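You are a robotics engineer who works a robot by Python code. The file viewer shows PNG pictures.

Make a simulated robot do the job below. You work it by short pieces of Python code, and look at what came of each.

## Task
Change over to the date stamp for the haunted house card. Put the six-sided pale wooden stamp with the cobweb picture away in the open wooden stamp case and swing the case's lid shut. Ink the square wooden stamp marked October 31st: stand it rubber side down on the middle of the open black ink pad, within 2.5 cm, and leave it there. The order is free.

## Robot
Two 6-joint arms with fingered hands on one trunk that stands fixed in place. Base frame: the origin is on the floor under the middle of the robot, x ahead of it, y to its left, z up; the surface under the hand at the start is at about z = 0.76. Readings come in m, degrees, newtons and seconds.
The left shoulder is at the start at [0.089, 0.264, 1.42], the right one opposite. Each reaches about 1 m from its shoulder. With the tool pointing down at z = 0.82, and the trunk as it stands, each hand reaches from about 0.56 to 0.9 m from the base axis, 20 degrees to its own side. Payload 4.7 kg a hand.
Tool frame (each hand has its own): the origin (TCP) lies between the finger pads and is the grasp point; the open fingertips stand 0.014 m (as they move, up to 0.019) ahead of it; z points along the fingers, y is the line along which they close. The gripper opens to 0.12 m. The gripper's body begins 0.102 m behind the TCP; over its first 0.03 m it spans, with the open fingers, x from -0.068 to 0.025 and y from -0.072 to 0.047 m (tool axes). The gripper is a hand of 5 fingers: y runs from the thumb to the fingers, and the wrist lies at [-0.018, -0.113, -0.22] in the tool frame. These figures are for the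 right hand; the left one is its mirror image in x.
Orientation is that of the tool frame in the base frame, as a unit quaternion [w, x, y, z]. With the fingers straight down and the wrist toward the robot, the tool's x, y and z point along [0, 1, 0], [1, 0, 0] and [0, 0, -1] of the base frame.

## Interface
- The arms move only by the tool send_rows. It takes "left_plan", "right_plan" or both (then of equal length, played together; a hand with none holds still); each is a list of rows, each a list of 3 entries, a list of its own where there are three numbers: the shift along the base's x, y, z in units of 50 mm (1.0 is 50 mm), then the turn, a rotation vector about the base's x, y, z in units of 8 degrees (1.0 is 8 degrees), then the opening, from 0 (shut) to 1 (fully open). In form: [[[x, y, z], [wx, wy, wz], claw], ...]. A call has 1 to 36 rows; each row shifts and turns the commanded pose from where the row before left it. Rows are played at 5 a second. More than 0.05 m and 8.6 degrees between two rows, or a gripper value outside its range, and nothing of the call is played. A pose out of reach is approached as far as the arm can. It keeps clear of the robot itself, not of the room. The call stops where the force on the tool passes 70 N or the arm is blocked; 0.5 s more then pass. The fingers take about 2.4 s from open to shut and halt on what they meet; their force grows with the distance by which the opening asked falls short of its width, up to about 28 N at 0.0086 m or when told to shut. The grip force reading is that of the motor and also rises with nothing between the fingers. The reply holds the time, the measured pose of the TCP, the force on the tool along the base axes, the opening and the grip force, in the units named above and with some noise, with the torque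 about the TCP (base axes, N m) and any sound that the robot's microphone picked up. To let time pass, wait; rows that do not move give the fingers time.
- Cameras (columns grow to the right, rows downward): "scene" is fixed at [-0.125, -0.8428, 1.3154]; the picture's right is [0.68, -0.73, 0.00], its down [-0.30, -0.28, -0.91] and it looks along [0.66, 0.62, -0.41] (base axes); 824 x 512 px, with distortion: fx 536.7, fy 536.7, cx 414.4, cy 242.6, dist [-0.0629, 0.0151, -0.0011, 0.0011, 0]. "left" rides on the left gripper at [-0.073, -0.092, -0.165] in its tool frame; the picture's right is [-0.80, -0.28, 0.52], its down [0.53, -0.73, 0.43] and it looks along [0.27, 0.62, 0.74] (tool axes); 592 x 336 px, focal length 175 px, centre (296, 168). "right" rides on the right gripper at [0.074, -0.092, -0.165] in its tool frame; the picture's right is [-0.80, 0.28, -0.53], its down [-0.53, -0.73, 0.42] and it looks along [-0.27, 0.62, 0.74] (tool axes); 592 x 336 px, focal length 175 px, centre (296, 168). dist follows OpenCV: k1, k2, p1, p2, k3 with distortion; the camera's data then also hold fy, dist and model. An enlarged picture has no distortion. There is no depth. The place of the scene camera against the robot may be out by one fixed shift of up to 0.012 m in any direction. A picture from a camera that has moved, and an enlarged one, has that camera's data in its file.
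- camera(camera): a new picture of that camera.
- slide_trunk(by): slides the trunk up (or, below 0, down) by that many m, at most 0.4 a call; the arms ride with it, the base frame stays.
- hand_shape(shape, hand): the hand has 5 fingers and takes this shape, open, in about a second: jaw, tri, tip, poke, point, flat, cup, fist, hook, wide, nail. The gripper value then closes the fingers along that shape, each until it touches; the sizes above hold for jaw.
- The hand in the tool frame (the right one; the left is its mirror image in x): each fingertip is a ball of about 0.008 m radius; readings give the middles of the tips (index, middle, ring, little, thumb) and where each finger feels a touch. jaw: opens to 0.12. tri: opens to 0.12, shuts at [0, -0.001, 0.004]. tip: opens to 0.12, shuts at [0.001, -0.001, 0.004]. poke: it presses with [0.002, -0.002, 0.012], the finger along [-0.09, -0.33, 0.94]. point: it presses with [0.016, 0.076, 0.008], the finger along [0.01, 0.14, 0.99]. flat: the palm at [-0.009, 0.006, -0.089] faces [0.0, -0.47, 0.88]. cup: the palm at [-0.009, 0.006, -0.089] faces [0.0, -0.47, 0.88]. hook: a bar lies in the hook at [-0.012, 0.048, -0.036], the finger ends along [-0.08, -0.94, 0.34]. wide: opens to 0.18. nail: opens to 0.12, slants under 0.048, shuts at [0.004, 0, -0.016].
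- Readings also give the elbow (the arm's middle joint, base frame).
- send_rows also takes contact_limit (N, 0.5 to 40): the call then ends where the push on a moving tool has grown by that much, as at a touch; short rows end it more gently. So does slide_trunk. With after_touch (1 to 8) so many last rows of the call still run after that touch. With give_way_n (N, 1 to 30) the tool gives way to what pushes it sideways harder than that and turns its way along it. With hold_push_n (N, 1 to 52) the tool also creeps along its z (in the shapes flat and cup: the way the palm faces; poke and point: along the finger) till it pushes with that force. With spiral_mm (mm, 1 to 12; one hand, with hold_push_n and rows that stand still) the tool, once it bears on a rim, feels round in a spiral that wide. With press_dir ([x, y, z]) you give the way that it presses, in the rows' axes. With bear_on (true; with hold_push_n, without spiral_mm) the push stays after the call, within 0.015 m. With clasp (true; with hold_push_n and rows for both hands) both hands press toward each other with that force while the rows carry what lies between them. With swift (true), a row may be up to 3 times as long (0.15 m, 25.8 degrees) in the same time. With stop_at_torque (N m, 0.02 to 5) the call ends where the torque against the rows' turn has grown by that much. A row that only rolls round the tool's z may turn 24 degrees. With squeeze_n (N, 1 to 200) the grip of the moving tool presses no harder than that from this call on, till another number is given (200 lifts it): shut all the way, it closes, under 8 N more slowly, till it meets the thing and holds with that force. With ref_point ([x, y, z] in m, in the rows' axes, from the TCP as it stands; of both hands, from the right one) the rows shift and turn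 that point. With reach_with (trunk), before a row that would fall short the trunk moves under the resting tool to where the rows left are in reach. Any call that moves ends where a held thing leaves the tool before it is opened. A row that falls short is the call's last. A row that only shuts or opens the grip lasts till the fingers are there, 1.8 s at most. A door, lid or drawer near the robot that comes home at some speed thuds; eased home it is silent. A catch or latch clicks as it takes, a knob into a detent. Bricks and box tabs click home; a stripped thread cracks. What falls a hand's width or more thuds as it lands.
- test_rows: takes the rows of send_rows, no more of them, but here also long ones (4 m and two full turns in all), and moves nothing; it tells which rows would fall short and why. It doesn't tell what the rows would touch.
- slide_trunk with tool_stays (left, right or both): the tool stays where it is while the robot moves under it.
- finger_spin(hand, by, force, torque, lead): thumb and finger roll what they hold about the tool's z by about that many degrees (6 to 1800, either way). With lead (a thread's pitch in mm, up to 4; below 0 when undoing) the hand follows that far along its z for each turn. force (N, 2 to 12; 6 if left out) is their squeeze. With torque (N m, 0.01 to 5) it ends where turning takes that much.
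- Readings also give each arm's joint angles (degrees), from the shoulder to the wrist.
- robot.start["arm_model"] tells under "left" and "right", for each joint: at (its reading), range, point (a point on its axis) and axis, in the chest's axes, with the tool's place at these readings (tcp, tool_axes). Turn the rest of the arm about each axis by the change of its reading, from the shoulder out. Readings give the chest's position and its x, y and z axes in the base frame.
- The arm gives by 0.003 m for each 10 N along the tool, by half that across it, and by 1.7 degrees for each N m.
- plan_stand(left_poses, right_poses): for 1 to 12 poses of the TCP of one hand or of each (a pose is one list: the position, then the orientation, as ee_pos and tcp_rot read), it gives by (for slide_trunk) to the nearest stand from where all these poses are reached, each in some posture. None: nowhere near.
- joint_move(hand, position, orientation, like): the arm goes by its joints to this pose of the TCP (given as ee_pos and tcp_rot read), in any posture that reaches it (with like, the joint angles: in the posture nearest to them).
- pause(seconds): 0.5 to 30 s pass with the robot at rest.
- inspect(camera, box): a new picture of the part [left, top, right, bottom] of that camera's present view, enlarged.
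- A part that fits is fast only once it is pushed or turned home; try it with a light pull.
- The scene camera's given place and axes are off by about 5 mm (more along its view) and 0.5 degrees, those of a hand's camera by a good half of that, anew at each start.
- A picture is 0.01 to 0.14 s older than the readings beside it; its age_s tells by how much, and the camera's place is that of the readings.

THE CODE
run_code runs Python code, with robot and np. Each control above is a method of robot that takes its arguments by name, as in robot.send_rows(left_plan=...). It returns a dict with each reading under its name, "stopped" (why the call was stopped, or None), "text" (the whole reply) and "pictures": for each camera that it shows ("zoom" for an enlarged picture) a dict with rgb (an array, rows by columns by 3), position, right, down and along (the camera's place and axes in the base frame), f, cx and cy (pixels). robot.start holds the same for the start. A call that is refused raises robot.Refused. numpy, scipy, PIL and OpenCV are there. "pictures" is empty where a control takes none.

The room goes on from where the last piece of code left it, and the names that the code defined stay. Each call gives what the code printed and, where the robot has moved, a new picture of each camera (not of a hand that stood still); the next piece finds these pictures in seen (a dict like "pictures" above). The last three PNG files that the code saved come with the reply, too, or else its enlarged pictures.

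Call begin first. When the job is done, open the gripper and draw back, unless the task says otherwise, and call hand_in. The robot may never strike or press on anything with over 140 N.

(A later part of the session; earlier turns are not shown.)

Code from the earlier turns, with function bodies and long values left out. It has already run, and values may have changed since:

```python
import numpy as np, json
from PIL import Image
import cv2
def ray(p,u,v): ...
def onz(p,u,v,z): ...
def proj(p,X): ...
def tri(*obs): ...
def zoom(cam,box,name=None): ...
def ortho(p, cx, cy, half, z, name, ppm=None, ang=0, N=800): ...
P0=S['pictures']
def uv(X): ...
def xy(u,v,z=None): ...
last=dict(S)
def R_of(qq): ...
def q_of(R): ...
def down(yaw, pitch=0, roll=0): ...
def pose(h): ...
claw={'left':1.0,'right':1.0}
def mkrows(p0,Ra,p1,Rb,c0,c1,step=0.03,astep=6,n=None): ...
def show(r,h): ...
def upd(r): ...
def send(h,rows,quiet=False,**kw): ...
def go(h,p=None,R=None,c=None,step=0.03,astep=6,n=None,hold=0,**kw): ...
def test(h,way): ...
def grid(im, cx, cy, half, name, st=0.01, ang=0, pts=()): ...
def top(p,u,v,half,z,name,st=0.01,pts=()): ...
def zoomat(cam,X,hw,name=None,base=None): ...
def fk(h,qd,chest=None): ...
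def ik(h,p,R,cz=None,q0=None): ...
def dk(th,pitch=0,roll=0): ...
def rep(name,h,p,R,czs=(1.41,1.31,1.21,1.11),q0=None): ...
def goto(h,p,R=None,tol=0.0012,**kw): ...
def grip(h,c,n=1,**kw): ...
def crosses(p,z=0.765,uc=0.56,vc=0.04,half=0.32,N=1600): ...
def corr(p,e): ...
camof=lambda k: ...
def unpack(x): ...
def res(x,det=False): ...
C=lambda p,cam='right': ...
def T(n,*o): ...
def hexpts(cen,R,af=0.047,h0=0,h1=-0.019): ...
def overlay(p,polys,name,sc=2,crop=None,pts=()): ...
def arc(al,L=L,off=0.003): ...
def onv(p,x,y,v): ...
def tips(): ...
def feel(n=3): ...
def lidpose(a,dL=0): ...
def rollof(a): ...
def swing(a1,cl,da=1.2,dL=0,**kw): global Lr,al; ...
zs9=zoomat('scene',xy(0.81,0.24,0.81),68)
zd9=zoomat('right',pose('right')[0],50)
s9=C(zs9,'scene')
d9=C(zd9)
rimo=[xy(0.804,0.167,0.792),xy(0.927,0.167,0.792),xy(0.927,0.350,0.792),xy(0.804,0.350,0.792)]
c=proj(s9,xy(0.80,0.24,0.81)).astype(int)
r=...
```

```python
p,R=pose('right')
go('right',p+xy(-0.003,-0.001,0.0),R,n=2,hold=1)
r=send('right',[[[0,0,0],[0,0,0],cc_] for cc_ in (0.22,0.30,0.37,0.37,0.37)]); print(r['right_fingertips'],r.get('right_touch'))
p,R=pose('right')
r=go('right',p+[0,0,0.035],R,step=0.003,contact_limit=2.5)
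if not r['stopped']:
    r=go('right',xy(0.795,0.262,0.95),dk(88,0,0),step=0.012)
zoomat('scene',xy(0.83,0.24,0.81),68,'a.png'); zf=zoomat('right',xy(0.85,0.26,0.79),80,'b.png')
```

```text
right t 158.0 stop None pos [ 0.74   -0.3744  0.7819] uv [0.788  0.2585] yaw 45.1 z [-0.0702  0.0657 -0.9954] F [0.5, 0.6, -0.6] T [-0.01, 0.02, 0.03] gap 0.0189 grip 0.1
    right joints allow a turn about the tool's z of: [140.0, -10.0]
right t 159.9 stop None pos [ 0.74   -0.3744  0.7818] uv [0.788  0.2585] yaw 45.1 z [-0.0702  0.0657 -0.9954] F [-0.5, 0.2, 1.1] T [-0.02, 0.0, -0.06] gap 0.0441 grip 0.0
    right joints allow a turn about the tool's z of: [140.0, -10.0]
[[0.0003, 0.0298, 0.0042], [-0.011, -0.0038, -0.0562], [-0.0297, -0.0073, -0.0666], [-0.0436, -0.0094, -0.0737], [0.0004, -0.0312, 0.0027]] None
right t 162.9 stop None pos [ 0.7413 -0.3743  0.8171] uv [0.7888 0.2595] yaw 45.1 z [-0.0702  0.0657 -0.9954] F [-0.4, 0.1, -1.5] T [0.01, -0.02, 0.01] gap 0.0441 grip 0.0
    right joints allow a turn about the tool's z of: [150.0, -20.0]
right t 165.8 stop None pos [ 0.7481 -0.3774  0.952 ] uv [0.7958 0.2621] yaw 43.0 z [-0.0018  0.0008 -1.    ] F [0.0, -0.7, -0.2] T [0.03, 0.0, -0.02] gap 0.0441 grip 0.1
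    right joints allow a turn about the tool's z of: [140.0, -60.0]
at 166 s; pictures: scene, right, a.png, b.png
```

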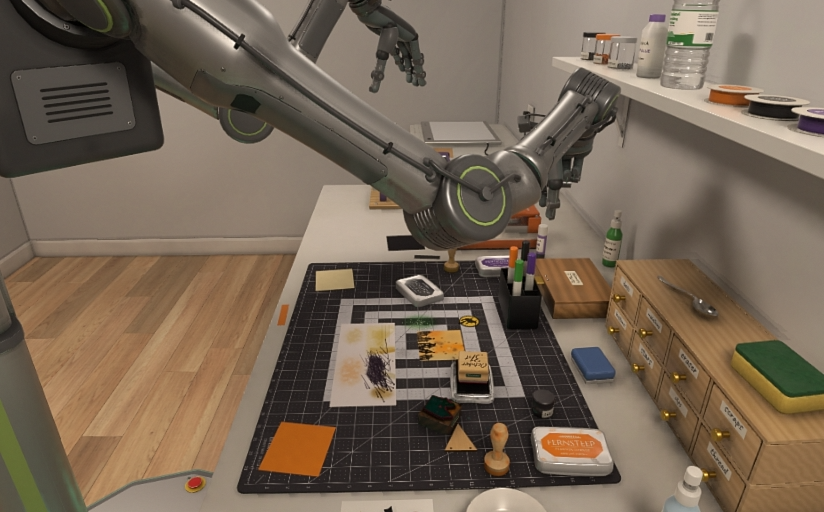

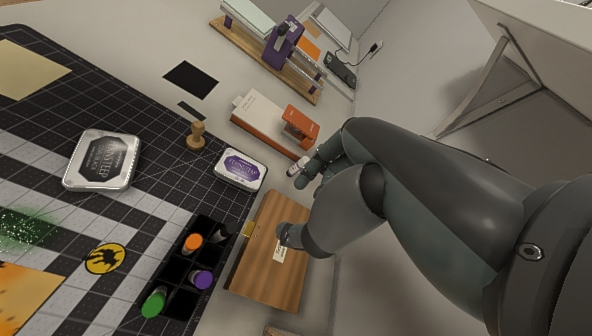

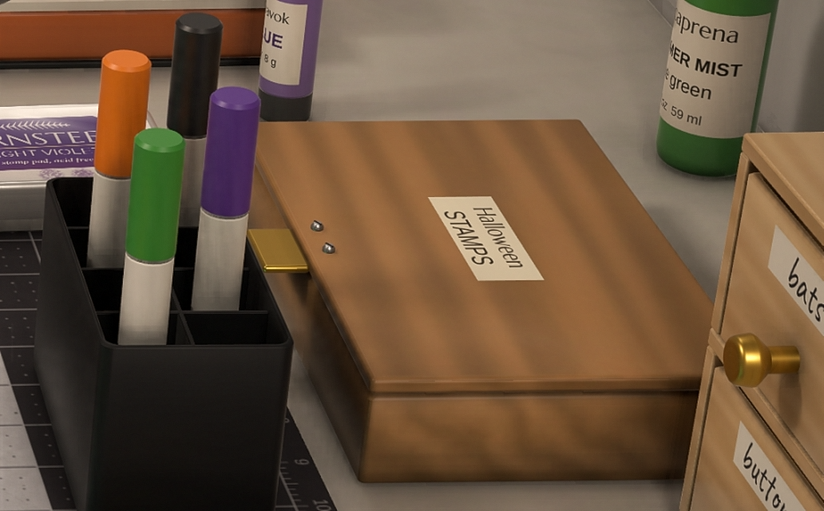

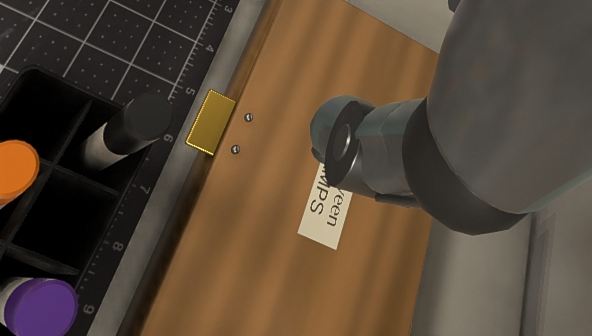

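```python
go('right',xy(0.68,0.24,0.965),dk(80,0,-8),step=0.02,quiet=True)
r=upd(robot.slide_trunk(by=0.065))
r=go('right',xy(0.62,0.0,1.06),dk(15,0,0),step=0.025,astep=4)
r=upd(robot.hand_shape(shape='jaw',hand='right')); claw['right']=1.0; show(r,'right')
zq2=zoomat('right',xy(0.623,-0.016,0.79),45)
zs10=zoomat('scene',xy(0.623,-0.016,0.79),60,'b.png')
top(C(zq2),0.62,-0.017,0.07,0.80,'c.png')
now=robot.camera(camera='scene')['pictures']['scene']['rgb']
a0=P0['scene']['rgb'][190:,230:]; a1=now[190:,230:]
d=np.clip(np.abs(cv2.GaussianBlur(a0,(0,0),1).astype(int)-cv2.GaussianBlur(a1,(0,0),1).astype(int))*3,0,255).astype(np.uint8)
Image.fromarray(np.vstack([a0,a1,d])).save('a.png')
```

```text
right t 173.2 stop None pos [ 0.4382 -0.4378  1.0607] uv [0.6194 0.0003] yaw -29.6 z [-0.0017 -0.001  -1.    ] F [-1.0, 0.7, 0.0] T [-0.04, -0.02, 0.02] gap 0.0441 grip 0.0
    right joints allow a turn about the tool's z of: [0.0, -140.0]
right t 174.1 stop None pos [ 0.4383 -0.4378  1.0606] uv [0.6195 0.0004] yaw -29.6 z [-0.0007 -0.0027 -1.    ] F [0.0, 0.9, 0.0] T [0.01, 0.04, -0.01] gap 0.1111 grip 0.1
at 174 s; pictures: scene, right, left, b.png, c.png, a.png
```

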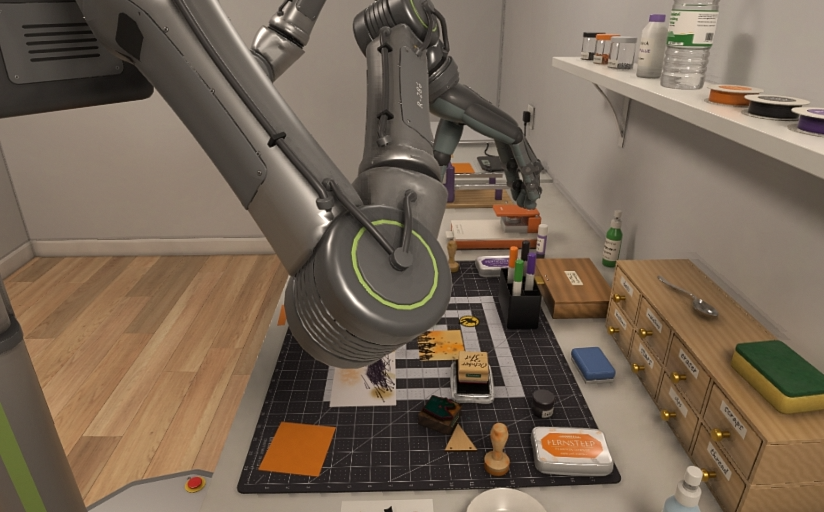

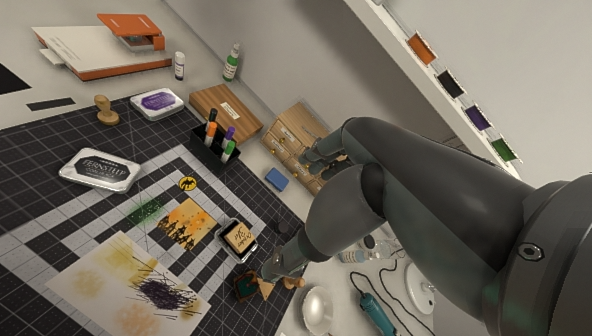

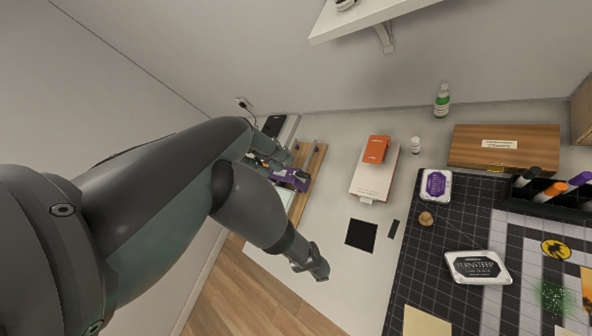

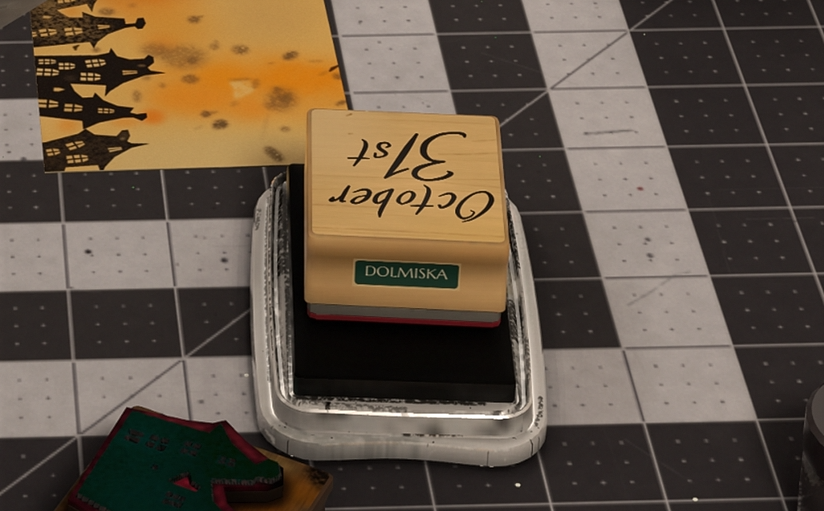

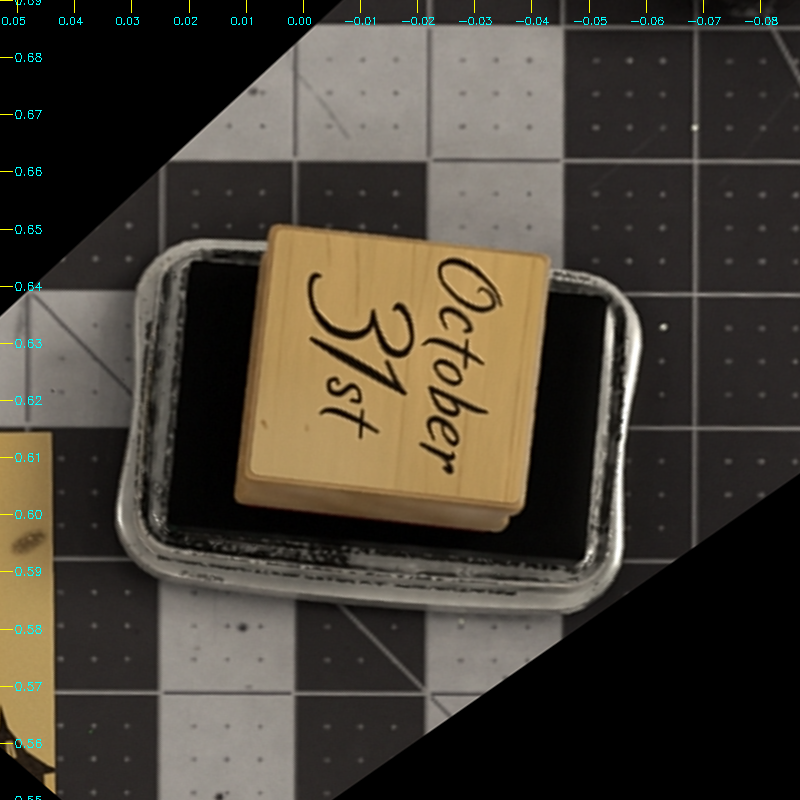

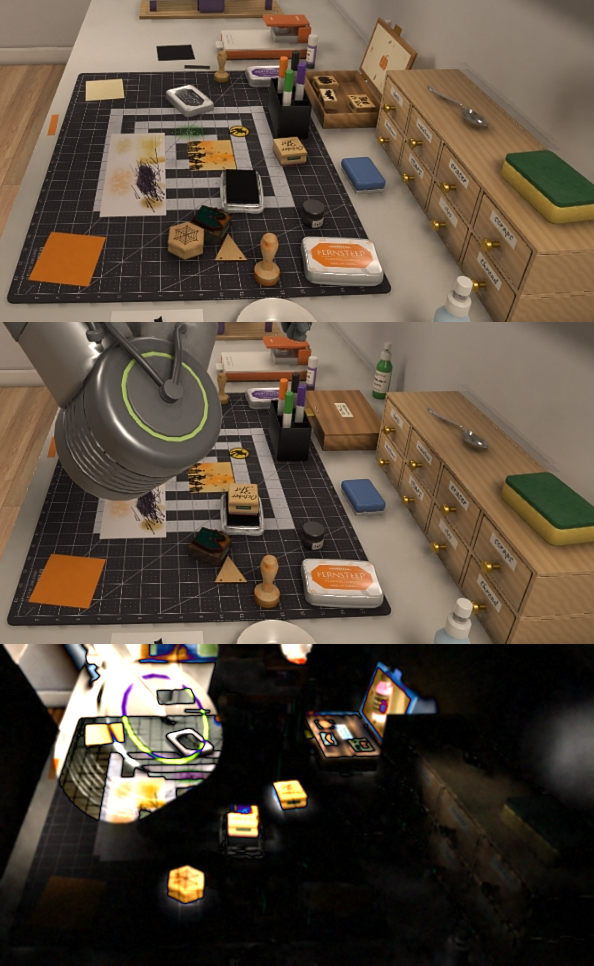

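Request:
hand_in()

```text
Handed in.
```

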